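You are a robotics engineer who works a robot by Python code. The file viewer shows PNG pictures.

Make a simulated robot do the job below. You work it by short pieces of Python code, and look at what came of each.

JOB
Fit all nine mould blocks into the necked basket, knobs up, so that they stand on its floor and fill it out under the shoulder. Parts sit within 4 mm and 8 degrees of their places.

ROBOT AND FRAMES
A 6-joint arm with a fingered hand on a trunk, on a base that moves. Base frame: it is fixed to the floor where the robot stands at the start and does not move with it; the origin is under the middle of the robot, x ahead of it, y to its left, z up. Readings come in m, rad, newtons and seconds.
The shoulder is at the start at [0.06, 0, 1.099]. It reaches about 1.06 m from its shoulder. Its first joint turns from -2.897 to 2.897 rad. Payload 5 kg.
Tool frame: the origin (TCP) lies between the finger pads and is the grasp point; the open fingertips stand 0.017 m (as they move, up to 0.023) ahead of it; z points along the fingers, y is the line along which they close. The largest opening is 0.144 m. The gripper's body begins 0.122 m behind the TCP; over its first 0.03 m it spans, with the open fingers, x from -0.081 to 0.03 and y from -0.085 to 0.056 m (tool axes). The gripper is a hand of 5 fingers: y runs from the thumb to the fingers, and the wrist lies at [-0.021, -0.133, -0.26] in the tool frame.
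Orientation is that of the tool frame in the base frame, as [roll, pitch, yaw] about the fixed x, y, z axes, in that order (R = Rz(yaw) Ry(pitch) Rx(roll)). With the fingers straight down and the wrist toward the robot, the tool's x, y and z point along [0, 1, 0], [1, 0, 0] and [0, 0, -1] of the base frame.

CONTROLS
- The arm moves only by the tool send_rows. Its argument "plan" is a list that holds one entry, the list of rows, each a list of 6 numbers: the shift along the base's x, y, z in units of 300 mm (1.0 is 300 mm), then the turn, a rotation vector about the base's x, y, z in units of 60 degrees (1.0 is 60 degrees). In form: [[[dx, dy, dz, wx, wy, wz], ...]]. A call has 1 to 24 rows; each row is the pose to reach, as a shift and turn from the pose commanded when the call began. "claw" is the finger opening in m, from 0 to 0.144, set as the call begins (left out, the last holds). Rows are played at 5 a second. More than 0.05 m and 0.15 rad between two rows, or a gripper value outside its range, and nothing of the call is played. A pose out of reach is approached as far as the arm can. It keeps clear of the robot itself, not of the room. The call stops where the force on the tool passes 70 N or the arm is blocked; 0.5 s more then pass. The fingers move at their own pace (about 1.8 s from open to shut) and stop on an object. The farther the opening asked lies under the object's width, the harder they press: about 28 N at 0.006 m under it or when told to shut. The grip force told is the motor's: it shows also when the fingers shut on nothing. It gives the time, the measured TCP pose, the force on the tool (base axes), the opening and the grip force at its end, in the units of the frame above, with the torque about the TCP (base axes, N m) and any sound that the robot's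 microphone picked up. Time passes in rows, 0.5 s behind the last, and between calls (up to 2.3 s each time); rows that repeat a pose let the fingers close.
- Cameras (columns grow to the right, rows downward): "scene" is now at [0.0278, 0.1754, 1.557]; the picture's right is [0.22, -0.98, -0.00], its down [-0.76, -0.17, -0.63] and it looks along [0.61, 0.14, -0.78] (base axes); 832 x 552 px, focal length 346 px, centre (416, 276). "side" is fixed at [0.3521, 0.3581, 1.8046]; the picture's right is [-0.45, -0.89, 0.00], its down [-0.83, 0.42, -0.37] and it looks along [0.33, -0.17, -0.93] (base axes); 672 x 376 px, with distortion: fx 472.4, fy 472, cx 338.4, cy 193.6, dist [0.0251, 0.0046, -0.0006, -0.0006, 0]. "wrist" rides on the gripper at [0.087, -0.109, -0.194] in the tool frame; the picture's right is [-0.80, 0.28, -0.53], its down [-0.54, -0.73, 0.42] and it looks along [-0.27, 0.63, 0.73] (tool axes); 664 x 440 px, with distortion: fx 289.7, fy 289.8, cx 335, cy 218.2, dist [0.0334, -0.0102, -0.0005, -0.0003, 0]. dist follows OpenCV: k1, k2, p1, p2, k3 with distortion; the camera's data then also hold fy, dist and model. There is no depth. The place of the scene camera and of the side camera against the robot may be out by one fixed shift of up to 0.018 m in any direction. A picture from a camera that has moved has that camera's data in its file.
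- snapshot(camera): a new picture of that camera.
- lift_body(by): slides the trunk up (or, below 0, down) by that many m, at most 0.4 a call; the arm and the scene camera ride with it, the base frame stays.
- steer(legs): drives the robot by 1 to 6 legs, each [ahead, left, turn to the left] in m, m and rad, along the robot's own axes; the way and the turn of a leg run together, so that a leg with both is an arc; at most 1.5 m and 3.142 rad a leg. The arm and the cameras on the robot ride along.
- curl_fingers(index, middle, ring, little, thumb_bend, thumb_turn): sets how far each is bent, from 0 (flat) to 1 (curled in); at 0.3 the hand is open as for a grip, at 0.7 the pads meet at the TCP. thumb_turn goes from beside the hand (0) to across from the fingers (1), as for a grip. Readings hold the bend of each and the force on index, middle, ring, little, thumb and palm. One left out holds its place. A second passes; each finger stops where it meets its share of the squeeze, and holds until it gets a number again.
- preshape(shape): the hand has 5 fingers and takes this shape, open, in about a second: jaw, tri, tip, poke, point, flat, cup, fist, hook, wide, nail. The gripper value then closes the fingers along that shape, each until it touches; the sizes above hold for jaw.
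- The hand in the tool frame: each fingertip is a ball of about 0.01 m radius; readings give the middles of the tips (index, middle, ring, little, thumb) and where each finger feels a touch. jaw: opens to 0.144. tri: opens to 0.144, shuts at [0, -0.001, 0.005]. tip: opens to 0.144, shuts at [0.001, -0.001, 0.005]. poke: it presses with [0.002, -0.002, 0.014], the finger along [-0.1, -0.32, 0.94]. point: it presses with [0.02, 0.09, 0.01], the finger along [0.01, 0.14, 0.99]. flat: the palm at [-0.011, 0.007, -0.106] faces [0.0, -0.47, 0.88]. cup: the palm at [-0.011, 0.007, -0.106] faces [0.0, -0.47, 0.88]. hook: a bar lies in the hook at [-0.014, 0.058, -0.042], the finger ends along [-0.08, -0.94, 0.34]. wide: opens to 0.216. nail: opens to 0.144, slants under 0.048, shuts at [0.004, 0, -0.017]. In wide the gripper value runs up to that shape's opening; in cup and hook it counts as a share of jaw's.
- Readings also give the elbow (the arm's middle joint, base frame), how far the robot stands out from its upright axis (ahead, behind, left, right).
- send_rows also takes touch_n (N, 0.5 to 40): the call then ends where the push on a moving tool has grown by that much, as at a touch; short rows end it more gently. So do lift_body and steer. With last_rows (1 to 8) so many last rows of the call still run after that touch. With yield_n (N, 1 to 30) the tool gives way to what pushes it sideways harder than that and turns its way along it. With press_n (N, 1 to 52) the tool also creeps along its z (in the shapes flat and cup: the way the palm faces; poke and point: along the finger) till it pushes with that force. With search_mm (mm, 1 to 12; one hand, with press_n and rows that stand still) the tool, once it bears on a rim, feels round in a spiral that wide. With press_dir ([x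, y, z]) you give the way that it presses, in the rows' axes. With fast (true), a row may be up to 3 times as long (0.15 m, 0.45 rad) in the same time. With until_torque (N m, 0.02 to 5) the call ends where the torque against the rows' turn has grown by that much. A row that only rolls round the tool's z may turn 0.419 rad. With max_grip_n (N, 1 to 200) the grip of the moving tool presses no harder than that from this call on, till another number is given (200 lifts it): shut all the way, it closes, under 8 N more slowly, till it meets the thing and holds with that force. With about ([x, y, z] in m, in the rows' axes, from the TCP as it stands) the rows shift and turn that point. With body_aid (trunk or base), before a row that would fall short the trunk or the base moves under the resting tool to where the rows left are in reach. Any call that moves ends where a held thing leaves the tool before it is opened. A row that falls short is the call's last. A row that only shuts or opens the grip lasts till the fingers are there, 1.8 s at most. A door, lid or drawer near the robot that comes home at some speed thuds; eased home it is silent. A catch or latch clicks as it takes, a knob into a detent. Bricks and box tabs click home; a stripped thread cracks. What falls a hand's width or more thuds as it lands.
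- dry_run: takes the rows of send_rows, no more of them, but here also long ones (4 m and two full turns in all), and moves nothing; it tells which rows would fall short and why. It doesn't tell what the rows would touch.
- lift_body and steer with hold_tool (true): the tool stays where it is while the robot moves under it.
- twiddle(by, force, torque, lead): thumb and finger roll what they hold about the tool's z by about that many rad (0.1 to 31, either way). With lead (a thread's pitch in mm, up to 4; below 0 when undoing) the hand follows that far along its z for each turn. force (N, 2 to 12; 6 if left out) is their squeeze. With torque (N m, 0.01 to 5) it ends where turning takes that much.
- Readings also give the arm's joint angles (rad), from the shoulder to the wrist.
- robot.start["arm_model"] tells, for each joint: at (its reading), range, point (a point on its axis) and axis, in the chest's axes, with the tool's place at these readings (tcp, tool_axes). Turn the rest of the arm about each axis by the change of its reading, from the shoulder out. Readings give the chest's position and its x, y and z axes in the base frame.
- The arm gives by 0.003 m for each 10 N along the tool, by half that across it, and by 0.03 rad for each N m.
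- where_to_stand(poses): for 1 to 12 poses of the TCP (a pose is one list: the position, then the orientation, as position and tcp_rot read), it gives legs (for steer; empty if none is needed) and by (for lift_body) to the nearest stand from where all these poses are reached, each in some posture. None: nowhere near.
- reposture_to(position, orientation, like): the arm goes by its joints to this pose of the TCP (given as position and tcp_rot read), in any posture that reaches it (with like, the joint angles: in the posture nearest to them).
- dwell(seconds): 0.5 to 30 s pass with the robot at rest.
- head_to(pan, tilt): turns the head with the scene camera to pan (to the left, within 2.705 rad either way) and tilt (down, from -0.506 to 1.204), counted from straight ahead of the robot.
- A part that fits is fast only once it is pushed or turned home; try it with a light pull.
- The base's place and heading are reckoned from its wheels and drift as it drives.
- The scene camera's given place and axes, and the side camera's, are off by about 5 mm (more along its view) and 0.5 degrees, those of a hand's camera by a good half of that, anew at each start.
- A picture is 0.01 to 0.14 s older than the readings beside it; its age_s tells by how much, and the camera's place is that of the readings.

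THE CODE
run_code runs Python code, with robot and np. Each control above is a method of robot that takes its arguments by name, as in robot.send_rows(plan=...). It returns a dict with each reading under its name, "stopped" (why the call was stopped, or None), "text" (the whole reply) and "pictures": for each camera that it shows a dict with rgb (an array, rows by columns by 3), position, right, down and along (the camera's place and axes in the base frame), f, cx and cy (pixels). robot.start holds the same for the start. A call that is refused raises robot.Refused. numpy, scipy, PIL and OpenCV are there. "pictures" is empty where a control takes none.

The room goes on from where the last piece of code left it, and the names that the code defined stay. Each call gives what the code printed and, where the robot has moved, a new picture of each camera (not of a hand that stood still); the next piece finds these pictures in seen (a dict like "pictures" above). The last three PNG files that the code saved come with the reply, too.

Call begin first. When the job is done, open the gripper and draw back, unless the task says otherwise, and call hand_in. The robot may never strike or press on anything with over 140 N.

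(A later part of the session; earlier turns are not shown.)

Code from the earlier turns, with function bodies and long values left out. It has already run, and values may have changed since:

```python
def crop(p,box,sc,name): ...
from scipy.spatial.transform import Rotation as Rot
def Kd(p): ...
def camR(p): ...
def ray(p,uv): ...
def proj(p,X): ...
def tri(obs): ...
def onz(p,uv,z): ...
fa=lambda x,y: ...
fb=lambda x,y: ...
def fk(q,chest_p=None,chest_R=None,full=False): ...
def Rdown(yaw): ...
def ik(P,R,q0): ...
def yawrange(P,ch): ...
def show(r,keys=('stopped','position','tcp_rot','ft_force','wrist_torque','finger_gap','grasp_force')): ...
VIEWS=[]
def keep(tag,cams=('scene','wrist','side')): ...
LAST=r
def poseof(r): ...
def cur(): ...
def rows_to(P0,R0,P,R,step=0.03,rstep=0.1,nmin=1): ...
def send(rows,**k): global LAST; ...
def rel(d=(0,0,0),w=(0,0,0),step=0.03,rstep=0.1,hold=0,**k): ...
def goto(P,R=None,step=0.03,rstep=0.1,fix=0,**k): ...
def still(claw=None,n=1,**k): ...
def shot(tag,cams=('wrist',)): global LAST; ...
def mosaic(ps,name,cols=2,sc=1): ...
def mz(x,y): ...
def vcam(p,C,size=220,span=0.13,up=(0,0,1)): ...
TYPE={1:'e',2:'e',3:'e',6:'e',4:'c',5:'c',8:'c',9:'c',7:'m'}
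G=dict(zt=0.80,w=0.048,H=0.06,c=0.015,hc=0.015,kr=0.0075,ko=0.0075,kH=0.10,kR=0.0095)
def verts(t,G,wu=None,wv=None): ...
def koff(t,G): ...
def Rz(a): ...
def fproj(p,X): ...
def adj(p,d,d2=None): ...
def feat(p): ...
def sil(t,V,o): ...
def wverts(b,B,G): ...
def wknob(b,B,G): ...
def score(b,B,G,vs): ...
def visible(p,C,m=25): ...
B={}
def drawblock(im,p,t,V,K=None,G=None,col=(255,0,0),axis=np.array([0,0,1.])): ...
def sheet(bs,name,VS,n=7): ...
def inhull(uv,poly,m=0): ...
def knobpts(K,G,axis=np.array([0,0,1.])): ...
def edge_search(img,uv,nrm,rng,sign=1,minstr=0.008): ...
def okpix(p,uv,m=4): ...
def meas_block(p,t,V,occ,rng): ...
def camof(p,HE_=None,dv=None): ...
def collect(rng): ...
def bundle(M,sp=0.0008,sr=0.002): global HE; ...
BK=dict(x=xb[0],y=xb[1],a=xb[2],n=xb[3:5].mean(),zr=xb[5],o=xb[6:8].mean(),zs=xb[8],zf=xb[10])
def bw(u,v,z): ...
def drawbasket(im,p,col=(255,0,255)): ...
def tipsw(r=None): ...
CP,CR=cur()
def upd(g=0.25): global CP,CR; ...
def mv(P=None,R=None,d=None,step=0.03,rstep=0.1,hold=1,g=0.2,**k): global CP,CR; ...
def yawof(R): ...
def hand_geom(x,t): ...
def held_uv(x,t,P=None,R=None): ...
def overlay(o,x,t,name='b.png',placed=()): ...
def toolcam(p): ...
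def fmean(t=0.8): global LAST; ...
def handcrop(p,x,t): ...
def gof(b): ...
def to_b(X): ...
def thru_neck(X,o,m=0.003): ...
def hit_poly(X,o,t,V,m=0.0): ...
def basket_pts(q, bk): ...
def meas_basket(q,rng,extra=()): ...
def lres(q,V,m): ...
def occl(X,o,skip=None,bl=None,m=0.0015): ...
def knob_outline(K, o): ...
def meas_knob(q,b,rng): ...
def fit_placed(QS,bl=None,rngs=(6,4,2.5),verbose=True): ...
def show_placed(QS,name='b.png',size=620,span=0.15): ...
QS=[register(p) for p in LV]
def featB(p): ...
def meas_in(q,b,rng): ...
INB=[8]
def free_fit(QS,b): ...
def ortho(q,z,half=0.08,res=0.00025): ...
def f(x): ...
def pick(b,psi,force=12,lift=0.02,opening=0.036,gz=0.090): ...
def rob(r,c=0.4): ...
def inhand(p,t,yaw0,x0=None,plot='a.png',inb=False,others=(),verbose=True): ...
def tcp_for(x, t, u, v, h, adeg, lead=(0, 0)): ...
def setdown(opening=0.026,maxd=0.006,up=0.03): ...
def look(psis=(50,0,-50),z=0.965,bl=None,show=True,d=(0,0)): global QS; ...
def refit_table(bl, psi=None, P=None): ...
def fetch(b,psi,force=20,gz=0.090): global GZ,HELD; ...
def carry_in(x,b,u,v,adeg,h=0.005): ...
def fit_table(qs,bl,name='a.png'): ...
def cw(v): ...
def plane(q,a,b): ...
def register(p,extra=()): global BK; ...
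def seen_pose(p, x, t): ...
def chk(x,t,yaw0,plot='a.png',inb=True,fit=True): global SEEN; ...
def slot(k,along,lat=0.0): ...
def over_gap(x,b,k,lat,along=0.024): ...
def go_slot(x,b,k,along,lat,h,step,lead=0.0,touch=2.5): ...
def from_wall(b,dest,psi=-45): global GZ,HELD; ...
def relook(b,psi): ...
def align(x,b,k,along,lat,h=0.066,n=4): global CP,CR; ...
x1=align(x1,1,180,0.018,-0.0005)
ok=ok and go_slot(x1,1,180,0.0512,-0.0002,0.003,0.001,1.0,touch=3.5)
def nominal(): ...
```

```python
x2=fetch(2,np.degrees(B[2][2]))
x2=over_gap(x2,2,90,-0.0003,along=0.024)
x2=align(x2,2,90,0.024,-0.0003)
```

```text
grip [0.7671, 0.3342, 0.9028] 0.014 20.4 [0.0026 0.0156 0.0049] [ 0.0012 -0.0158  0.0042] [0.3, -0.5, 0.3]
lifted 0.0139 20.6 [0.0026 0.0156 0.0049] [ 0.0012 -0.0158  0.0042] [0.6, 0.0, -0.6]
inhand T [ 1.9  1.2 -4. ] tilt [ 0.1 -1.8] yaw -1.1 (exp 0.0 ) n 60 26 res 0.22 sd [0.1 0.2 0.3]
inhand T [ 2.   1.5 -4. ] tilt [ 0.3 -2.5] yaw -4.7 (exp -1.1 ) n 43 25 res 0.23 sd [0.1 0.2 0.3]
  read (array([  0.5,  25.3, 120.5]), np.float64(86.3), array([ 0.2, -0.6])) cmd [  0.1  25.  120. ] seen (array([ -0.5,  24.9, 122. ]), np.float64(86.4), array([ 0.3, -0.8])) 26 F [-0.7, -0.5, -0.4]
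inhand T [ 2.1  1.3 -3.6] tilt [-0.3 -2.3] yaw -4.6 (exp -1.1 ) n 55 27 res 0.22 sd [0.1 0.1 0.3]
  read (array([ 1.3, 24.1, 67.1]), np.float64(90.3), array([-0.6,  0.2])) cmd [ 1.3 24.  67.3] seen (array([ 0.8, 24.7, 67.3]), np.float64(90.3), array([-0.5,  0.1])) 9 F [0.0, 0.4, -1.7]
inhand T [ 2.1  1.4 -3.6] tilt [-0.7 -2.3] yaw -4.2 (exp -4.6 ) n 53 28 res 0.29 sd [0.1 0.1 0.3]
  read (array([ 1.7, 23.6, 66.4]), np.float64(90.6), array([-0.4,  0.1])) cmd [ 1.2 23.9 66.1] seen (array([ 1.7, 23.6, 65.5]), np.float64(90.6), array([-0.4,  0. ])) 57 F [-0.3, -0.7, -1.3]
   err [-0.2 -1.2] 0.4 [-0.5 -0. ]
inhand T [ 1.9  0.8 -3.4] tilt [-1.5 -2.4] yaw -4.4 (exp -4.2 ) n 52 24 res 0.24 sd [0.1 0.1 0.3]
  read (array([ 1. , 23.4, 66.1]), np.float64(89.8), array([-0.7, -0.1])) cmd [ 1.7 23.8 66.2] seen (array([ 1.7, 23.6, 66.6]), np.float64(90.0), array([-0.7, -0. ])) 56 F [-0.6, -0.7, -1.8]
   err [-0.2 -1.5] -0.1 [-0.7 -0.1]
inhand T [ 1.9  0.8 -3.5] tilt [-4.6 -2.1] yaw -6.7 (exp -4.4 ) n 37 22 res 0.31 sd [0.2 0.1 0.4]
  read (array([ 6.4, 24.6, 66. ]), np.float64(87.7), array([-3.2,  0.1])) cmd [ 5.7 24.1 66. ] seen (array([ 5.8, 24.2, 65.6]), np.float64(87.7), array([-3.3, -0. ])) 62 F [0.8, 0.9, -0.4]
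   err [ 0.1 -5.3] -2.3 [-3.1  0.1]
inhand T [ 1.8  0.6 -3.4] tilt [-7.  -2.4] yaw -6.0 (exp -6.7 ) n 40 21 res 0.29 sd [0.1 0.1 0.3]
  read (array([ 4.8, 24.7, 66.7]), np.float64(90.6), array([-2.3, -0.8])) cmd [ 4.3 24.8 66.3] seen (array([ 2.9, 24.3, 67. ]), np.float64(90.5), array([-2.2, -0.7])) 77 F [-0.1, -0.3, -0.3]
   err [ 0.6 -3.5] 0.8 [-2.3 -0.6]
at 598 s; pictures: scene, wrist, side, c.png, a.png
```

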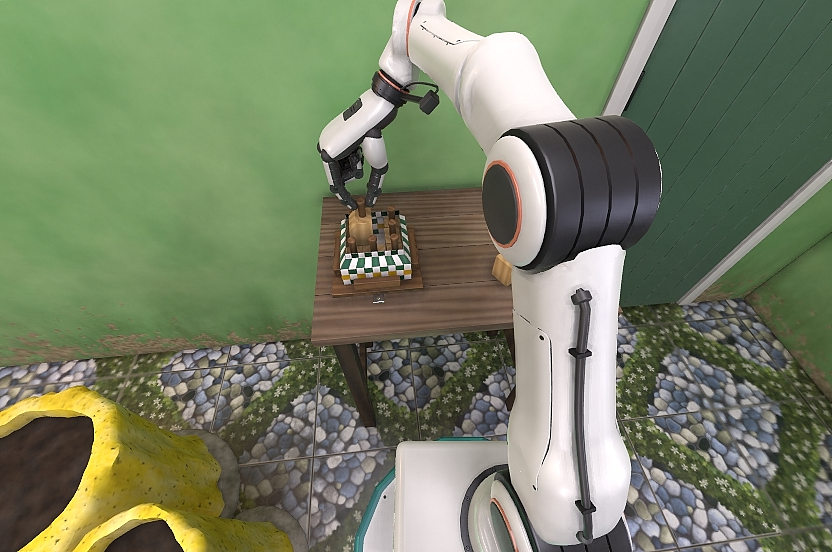

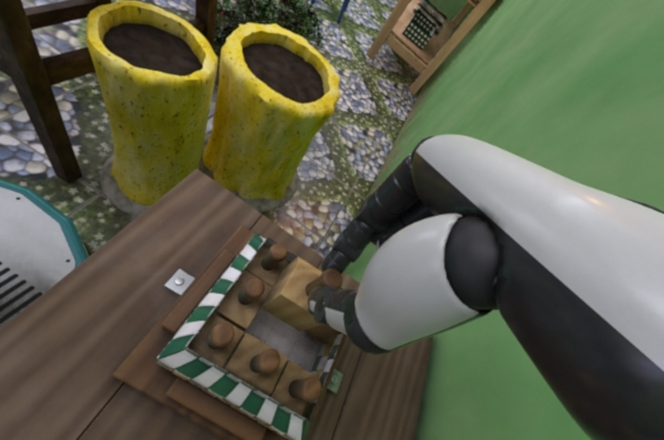

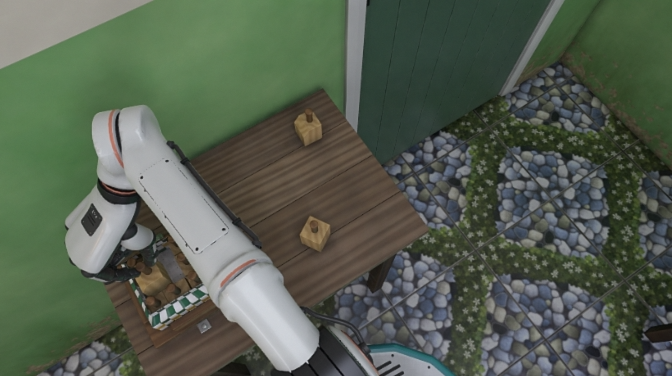

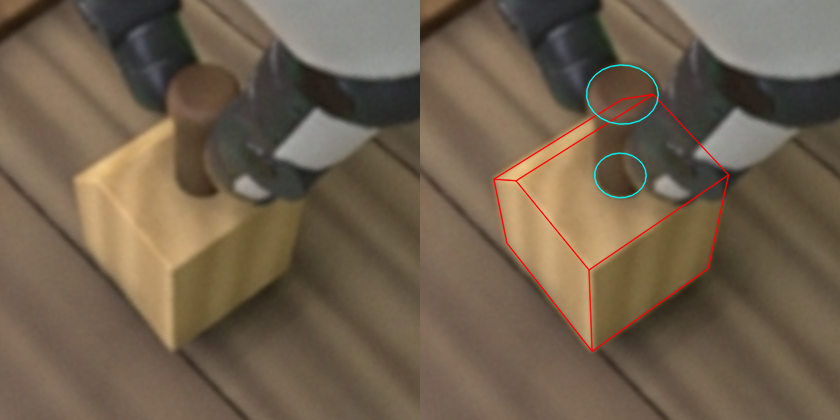

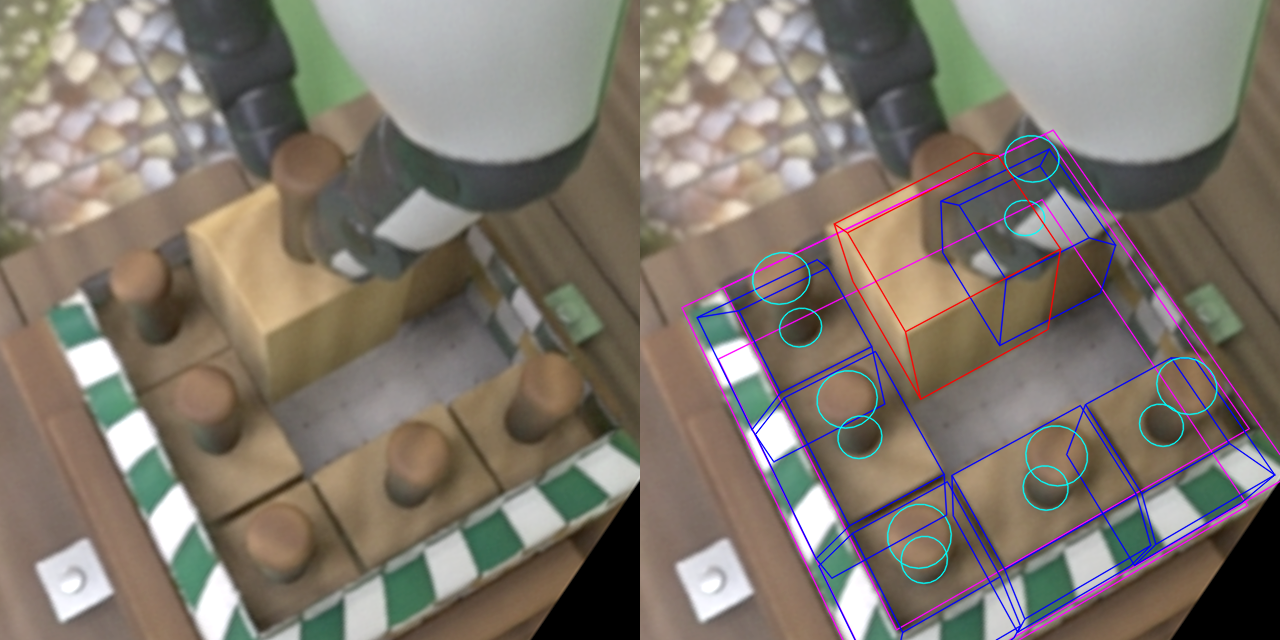

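```python
hp=[p for p in VIEWS if p['tag']=='hand'][-7:]
x2=np.r_[0.0021,0.0013,-0.0037,np.radians([-0.2,-2.3,-4.5])]
P,R=tcp_for(x2,'e',0.0003,0.024,0.067,90);mv(P,R,step=0.002,rstep=0.02,touch_n=3)
hp.append(shot('hand')['wrist'])
mosaic([handcrop(p,x2,'e') for p in hp],'b.png',4)
chk(x2,'e',0,fit=False)
```

```text
read (array([ 0.3, 25.1, 66.4]), np.float64(90.2), array([ 0.2, -0.1])) cmd [ 0.3 24.2 66.9] seen (array([ 0. , 24.9, 66.6]), np.float64(90.2), array([ 0. , -0.1])) 55 F [-0.1, -0.4, -0.9]
at 600 s; pictures: scene, wrist, side, b.png, a.png
```

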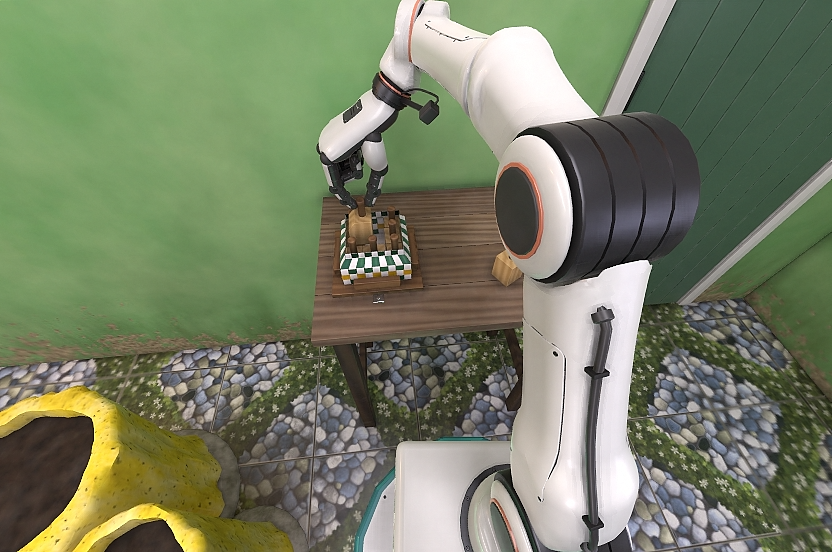

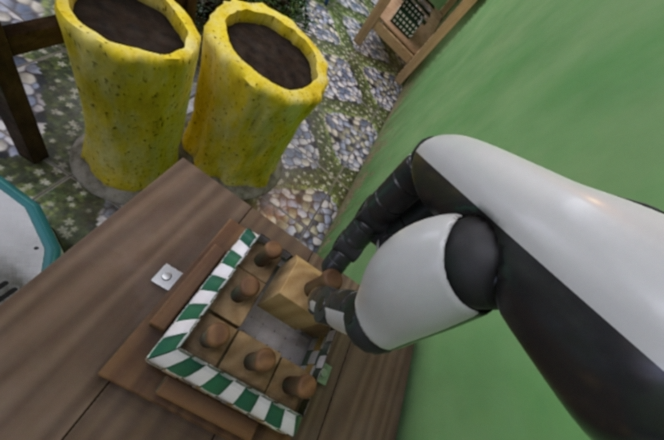

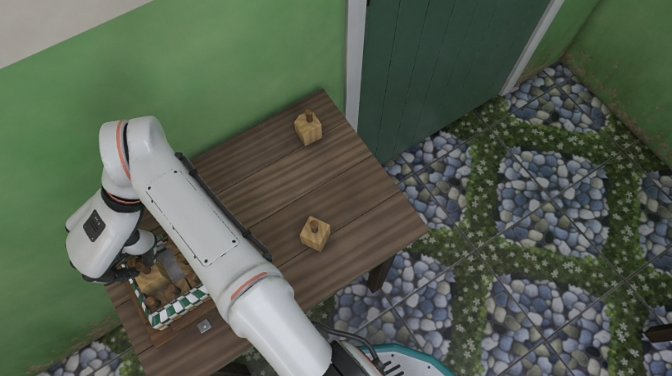

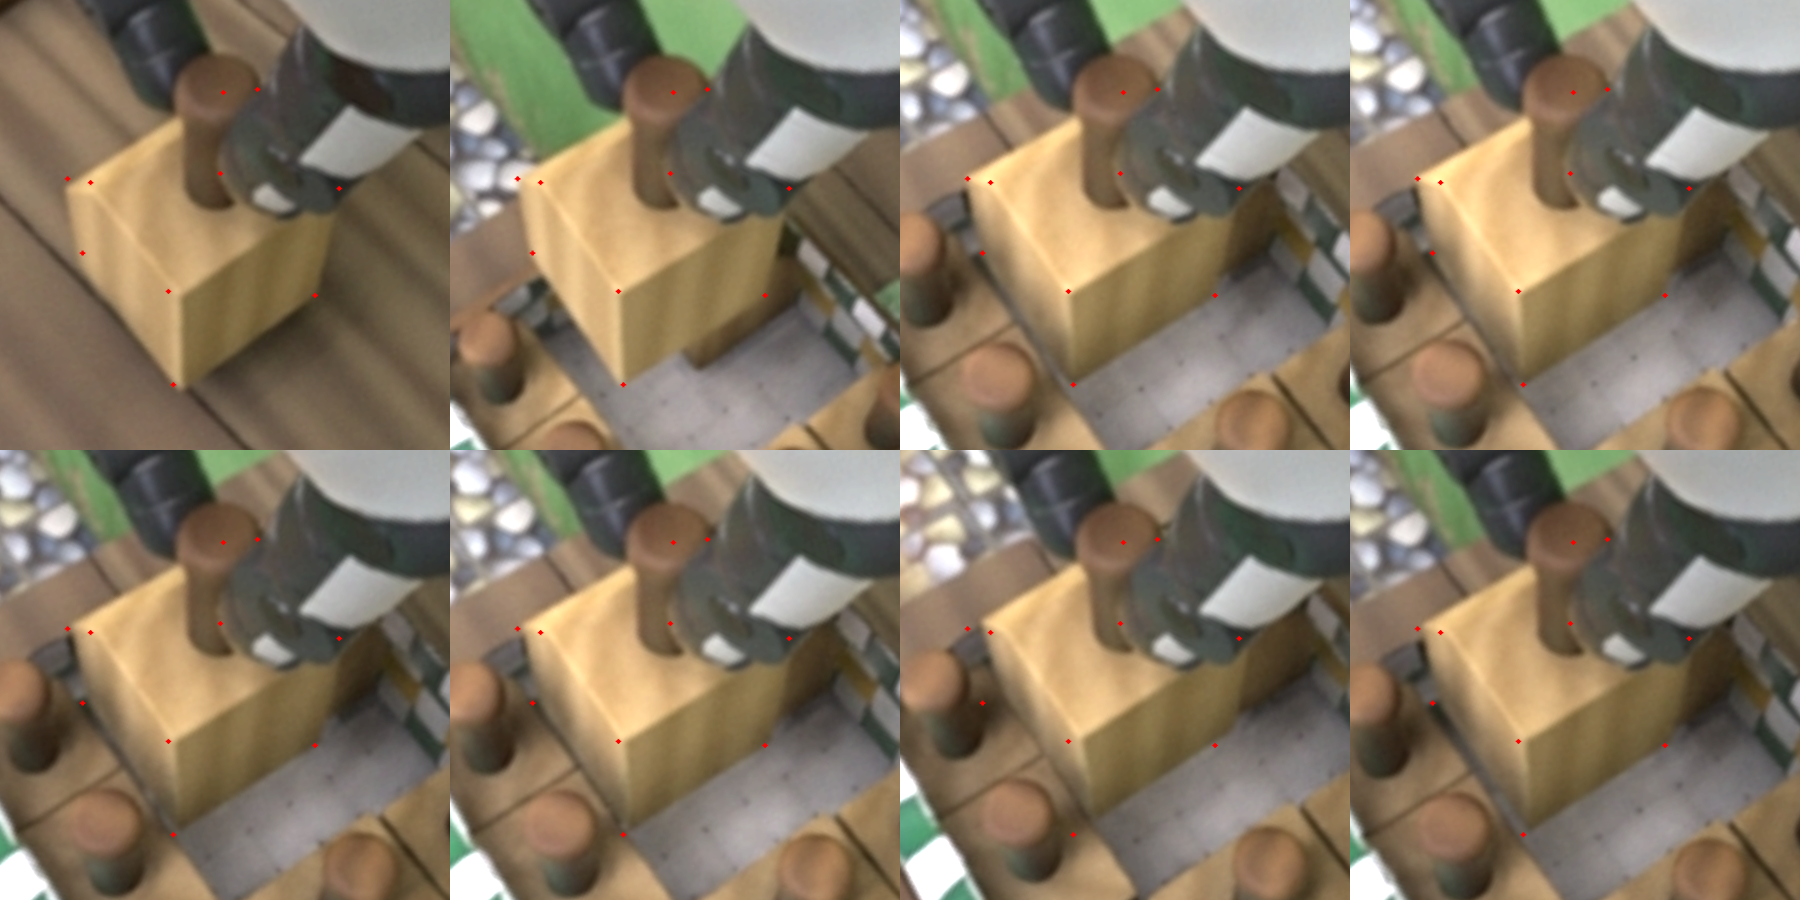

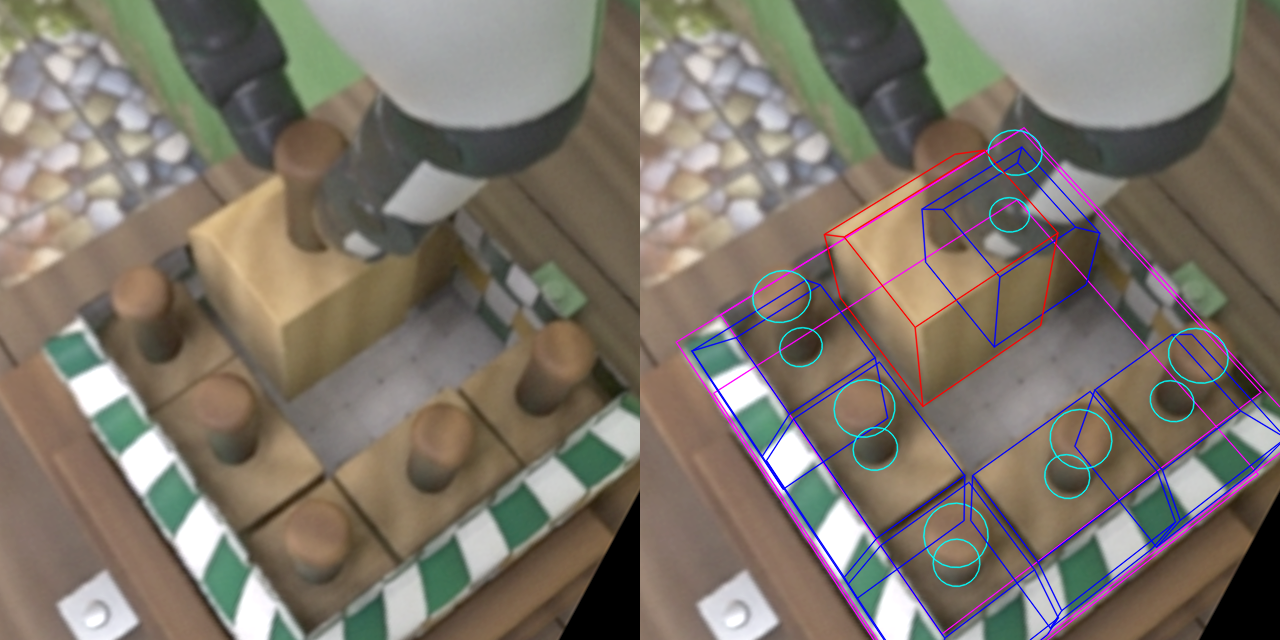

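```python
def tcp_for(x,t,u,v,h,adeg,lead=(0,0),swing=1.0):
    x_=np.array(x);x_[3]=0;Rb0,_=hand_geom(x_,t);x_[3]=x[3]*swing;_,cb=hand_geom(x_,t)
    a=BK['a']+np.radians(adeg);l=Rz(BK['a'])@np.radians([lead[0],lead[1],0.])
    Q=Rot.from_rotvec([l[1],-l[0],0]).as_matrix()@Rz(a)@Rb0.T
    return bw(u,v,BK['zf']+h)-Q@cb, Q@Rdown(0)
x2=chk(x2,'e',0)
x2=align(x2,2,90,0.024,-0.0003,n=3)
mosaic([handcrop(VIEWS[-1],x2,'e')],'b.png',1)
```

```text
inhand T [ 1.9  0.7 -3.4] tilt [-1.3 -2.4] yaw -4.7 (exp 0 ) n 52 23 res 0.2 sd [0.1 0.2 0.3]
  read (array([ 2.6, 25.3, 66.8]), np.float64(90.0), array([-0.9, -0.3])) cmd [ 2.6 24.4 67.3] seen (array([ 1.5, 25. , 66.9]), np.float64(90.0), array([-1. , -0.3])) 13 F [0.6, 0.3, -0.8]
inhand T [ 1.9  0.8 -3.3] tilt [-1.7 -2.4] yaw -4.3 (exp -4.7 ) n 51 23 res 0.25 sd [0.1 0.1 0.3]
  read (array([ 0.5, 24.4, 66.4]), np.float64(90.3), array([-1.7, -0.1])) cmd [ 0.7 24.2 66.2] seen (array([ 0.4, 25.1, 66.4]), np.float64(90.4), array([-1.8, -0.2])) 12 F [-0.1, -0.2, -0.6]
   err [ 0.4 -0.2] 0.3 [-1.7 -0.1]
at 602 s; pictures: scene, wrist, side, a.png, b.png
```

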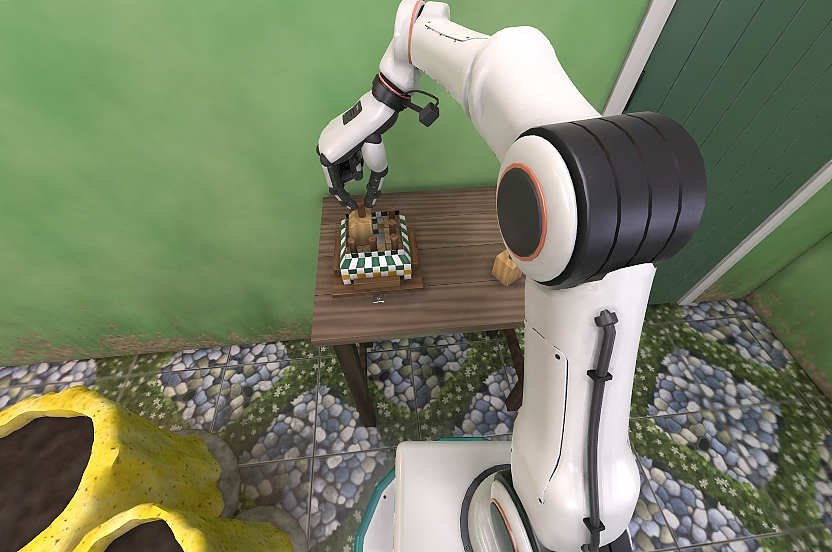

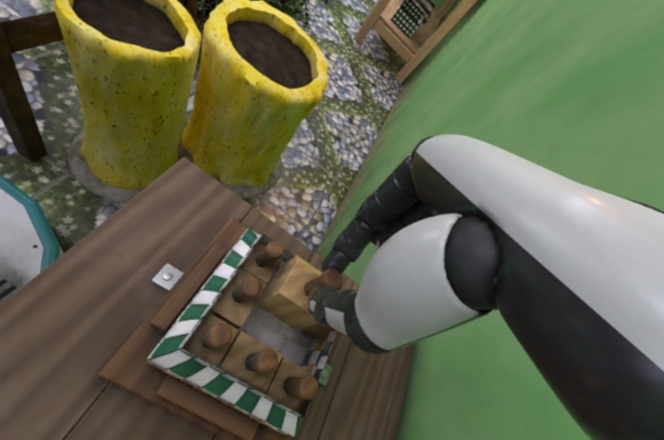

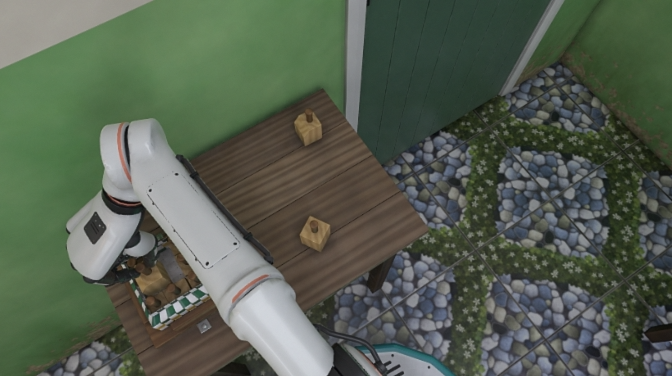

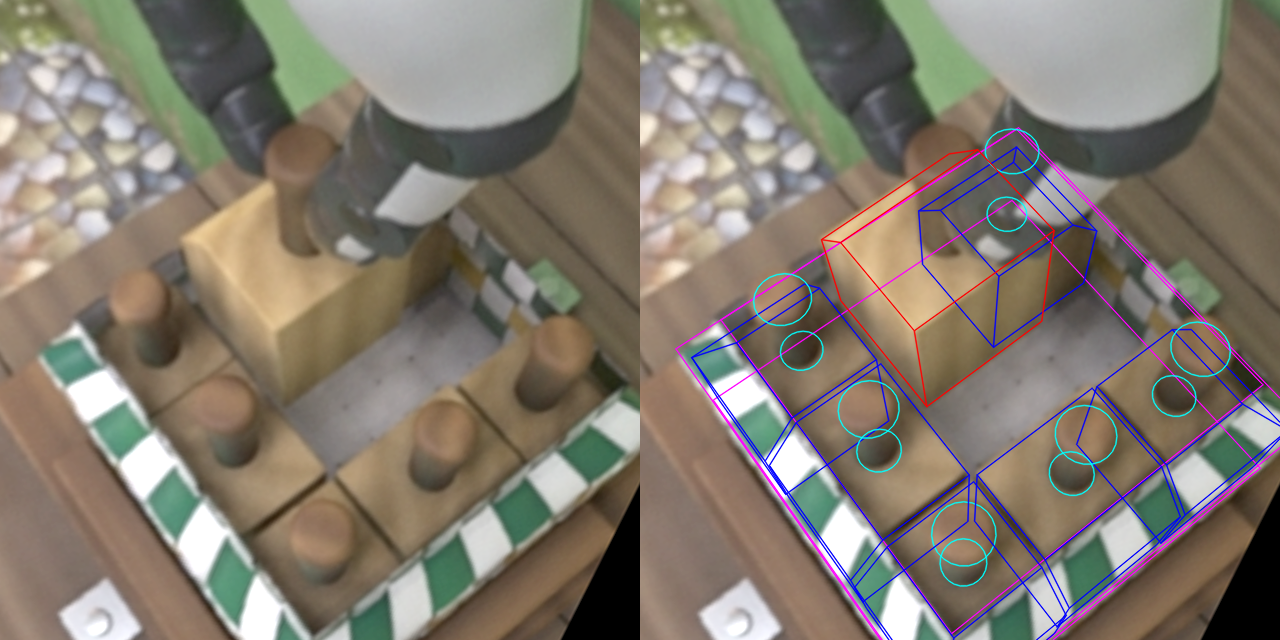

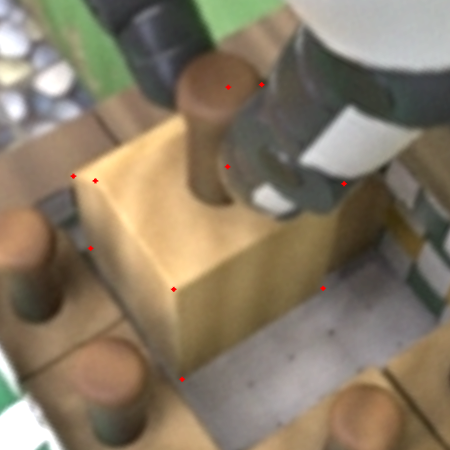

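```python
def go_slot(x,b,k,along,lat,h,step,lead=0.0,touch=2.5,swing=1.0):
    u,v=slot(k,along,lat);P,R=tcp_for(x,TYPE[b],u,v,h,k,slot(k,lead),swing);r=mv(P,R,step=step,rstep=0.02,touch_n=touch)
    print('  at',held_uv(x,TYPE[b]),r['ft_force']);return not r['stopped']
ok=go_slot(x2,2,90,0.024,-0.0003,0.052,0.0015) and go_slot(x2,2,90,0.024,-0.0003,0.005,0.003,touch=3,swing=0.3)
xb_=chk(x2,'e',0)
```

```text
at (array([ 0.8, 22.5, 52.2]), np.float64(90.3), array([-1.7, -0.1])) [-1.4, 0.4, -0.7]
  at (array([ 1.5, 25.8,  4.7]), np.float64(90.4), array([-1.7, -0.1])) [-0.4, 0.6, -1.0]
inhand T [ 1.6  0.9 -4.1] tilt [-0.5 -4. ] yaw -1.5 (exp 0 ) n 28 19 res 0.25 sd [0.3 0.2 0.5]
  read (array([-0.5, 27.8,  4.1]), np.float64(93.1), array([-0.4, -1.7])) cmd [-0.3 26.6  4.4] seen (array([-0. , 26.6,  3.5]), np.float64(93.2), array([-0.4, -1.8])) 16 F [0.3, -0.1, -0.3]
at 609 s; pictures: scene, wrist, side, a.png
```

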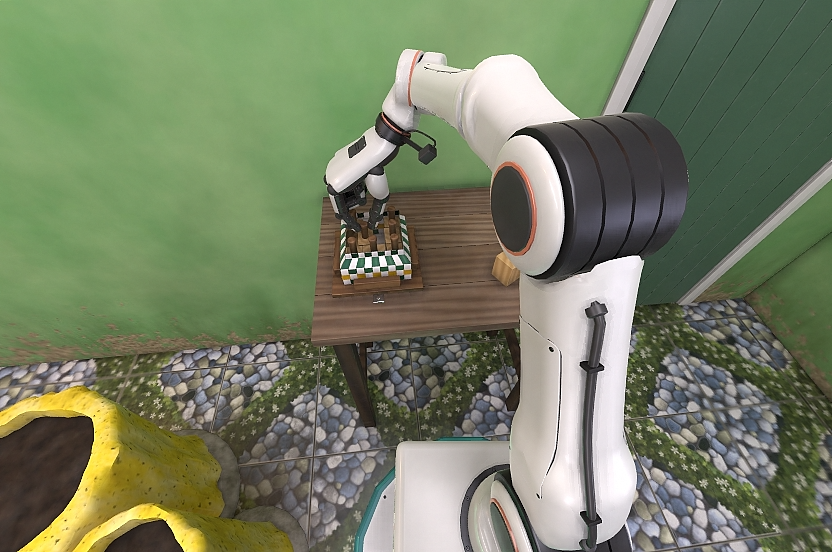

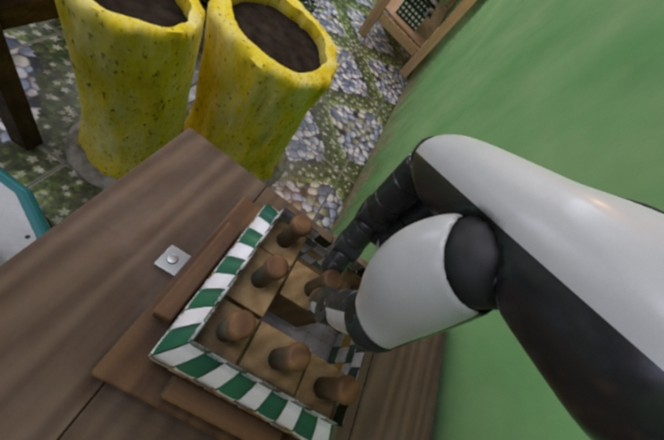

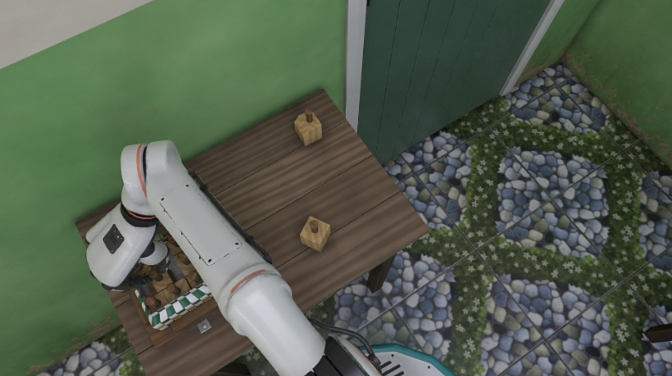

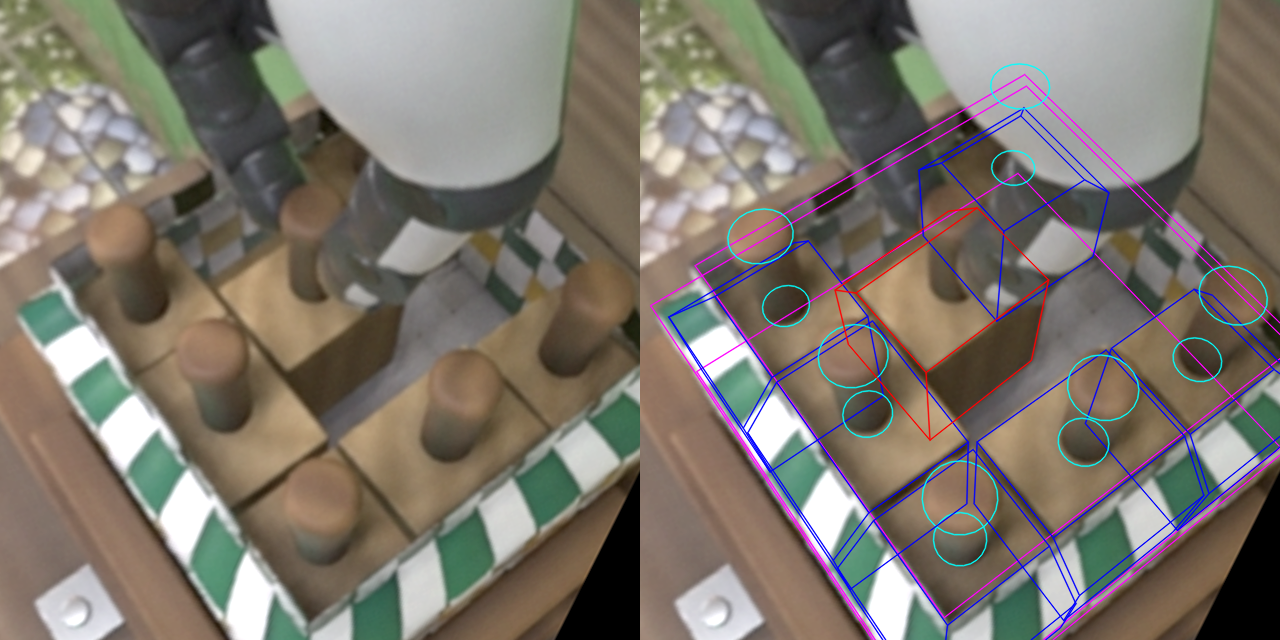

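```python
x2=np.r_[0.0018,0.0009,-0.0038,np.radians([-0.5,-3.4,-2.8])]
ok=go_slot(x2,2,90,0.044,-0.0003,0.0035,0.002,1.0,touch=3.5,swing=0.3)
xb_=chk(x2,'e',0,'b.png')
ok=ok and go_slot(x2,2,90,0.0508,-0.0003,0.003,0.001,1.0,touch=3.5,swing=0.3)
xb_=chk(x2,'e',0)
```

```text
at (array([ 1.2, 44.5,  3.4]), np.float64(89.8), array([-0.7, -1.2])) [0.3, 0.4, -0.4]
inhand T [ 1.7  0.8 -3.9] tilt [-0.  -3.5] yaw -3.3 (exp 0 ) n 23 22 res 0.22 sd [0.4 0.2 0.5]
  read (array([ 0.4, 44.7,  3.3]), np.float64(89.3), array([-0.2, -1.3])) cmd [ 0.3 44.1  3.4] seen (array([ 0.8, 44.6,  2.8]), np.float64(89.3), array([-0.1, -1.3])) 49 F [0.0, 0.0, 0.1]
  at (array([ 0.9, 50.5,  3.5]), np.float64(89.9), array([-0.6, -1.1])) [0.1, -0.6, 1.0]
inhand T [ 1.6  0.8 -4. ] tilt [-0.4 -2.2] yaw -2.6 (exp 0 ) n 13 26 res 0.28 sd [0.9 0.2 0.8]
  read (array([ 1. , 48.2,  3.1]), np.float64(90.0), array([-0.6,  0.1])) cmd [ 0.9 48.6  2.8] seen (array([ 1.2, 48.3,  1.7]), np.float64(90.0), array([-0.5,  0.1])) 40 F [-0.5, -0.2, 0.2]
at 614 s; pictures: scene, wrist, side, b.png, a.png
```

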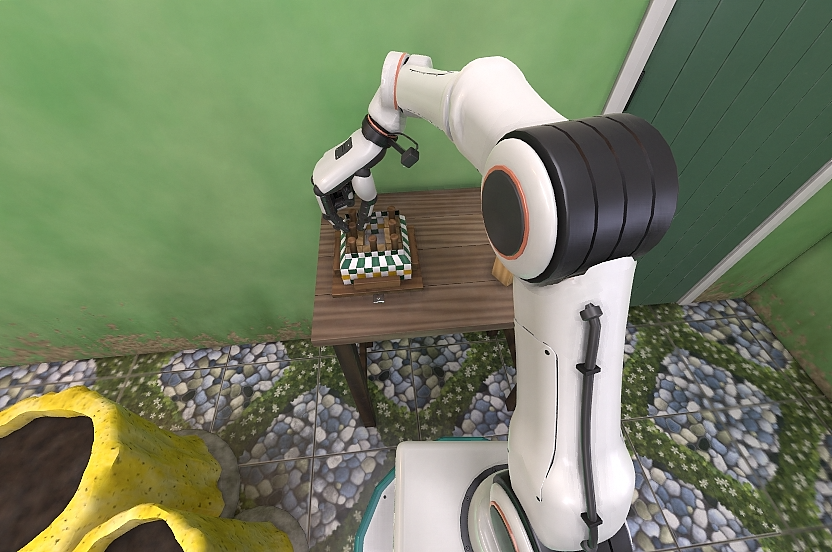

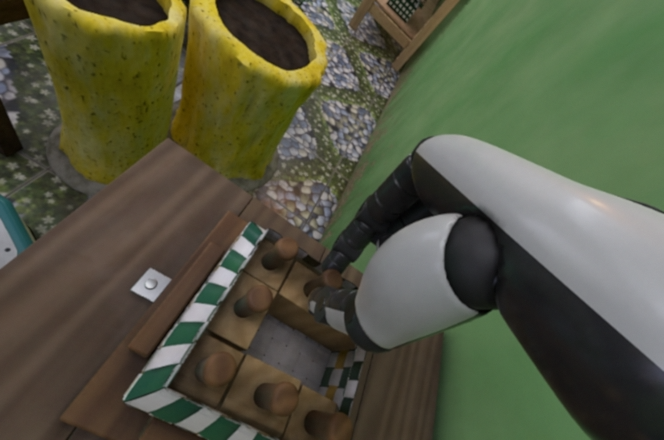

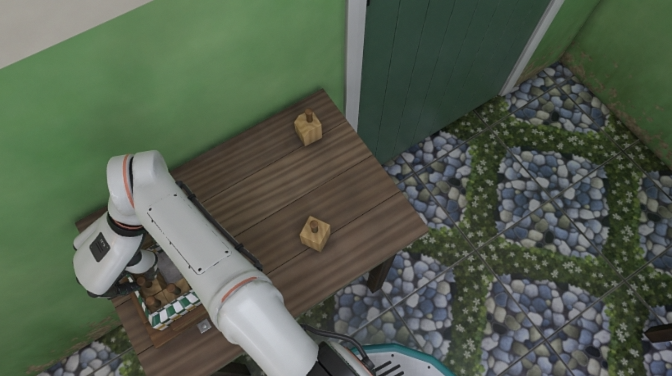

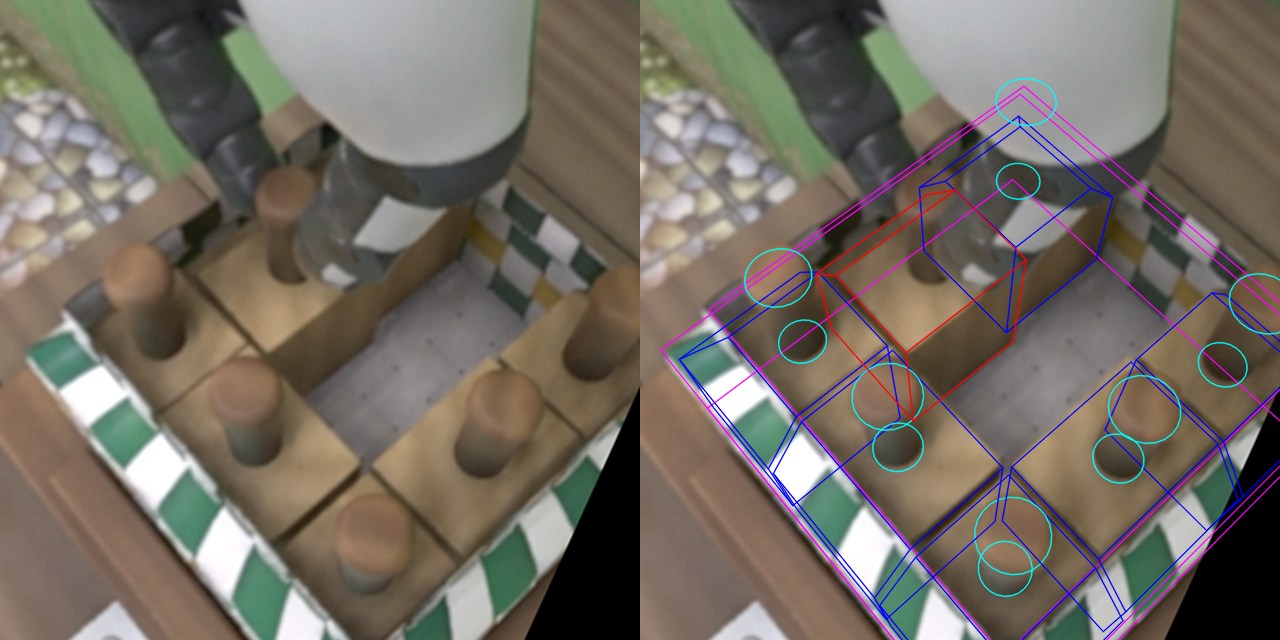

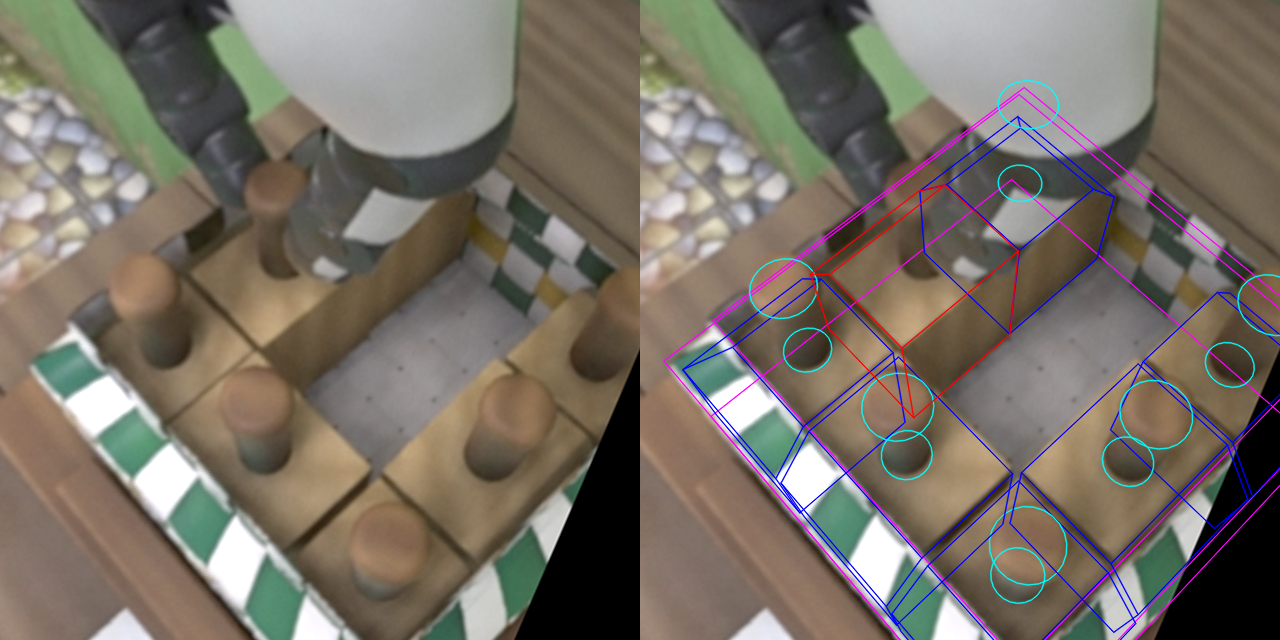

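```python
setdown(maxd=0.004)
INB.append(2);B[2]=np.r_[bw(0.0008,0.0487,0)[:2],BK['a']+np.radians(90)]
look((70,5,-70),z=0.985)
def topview(QS,z,name='c.png'):
    T=[]
    for q in QS:
        im=np.clip(255*(ortho(q,z,0.066,0.00022)/255.)**0.8*1.3,0,255).astype(np.uint8);n=im.shape[0]
        for a in(-0.0245,0.0245):
            k=int(round((0.066-a)/0.00022))
            for j in range(0,n,12): im[k,j:j+3]=(0,255,255);im[j:j+3,k]=(0,255,255)
        T.append(im)
    mosaic(T,name,len(T))
topview(QS,BK['zf']+G['H'])
```

```text
STOP stopped in row 5: the force on the tool changed by as much as was asked; the commanded pose now lies on the row's line, as far along as the tool got
down 0.0009 [0.6949, 0.6131, 0.9156] [0.1, 0.0, -1.1]
open 0.0259 [-0.2, -0.4, -0.3] [0.0, 0.0, 0.1, 0.1, 0.0, 0.1]
8 c uv [50.  49.6] yaw 6.2 n 20 59 res 0.6
9 c uv [ 50.7 -49.9] yaw 266.1 n 27 73 res 0.58
5 c uv [-49.3 -51.6] yaw 180.0 n 0 61 res 0.62
4 c uv [-49.4  50.6] yaw 89.6 n 6 42 res 0.48
6 e uv [  1.3 -48.2] yaw 269.5 n 49 68 res 0.79
1 e uv [-48.8   0.1] yaw 180.1 n 43 53 res 0.32
2 e uv [ 1.8 48. ] yaw 89.3 n 32 59 res 0.34
at 631 s; pictures: scene, wrist, side, b.png, c.png
```

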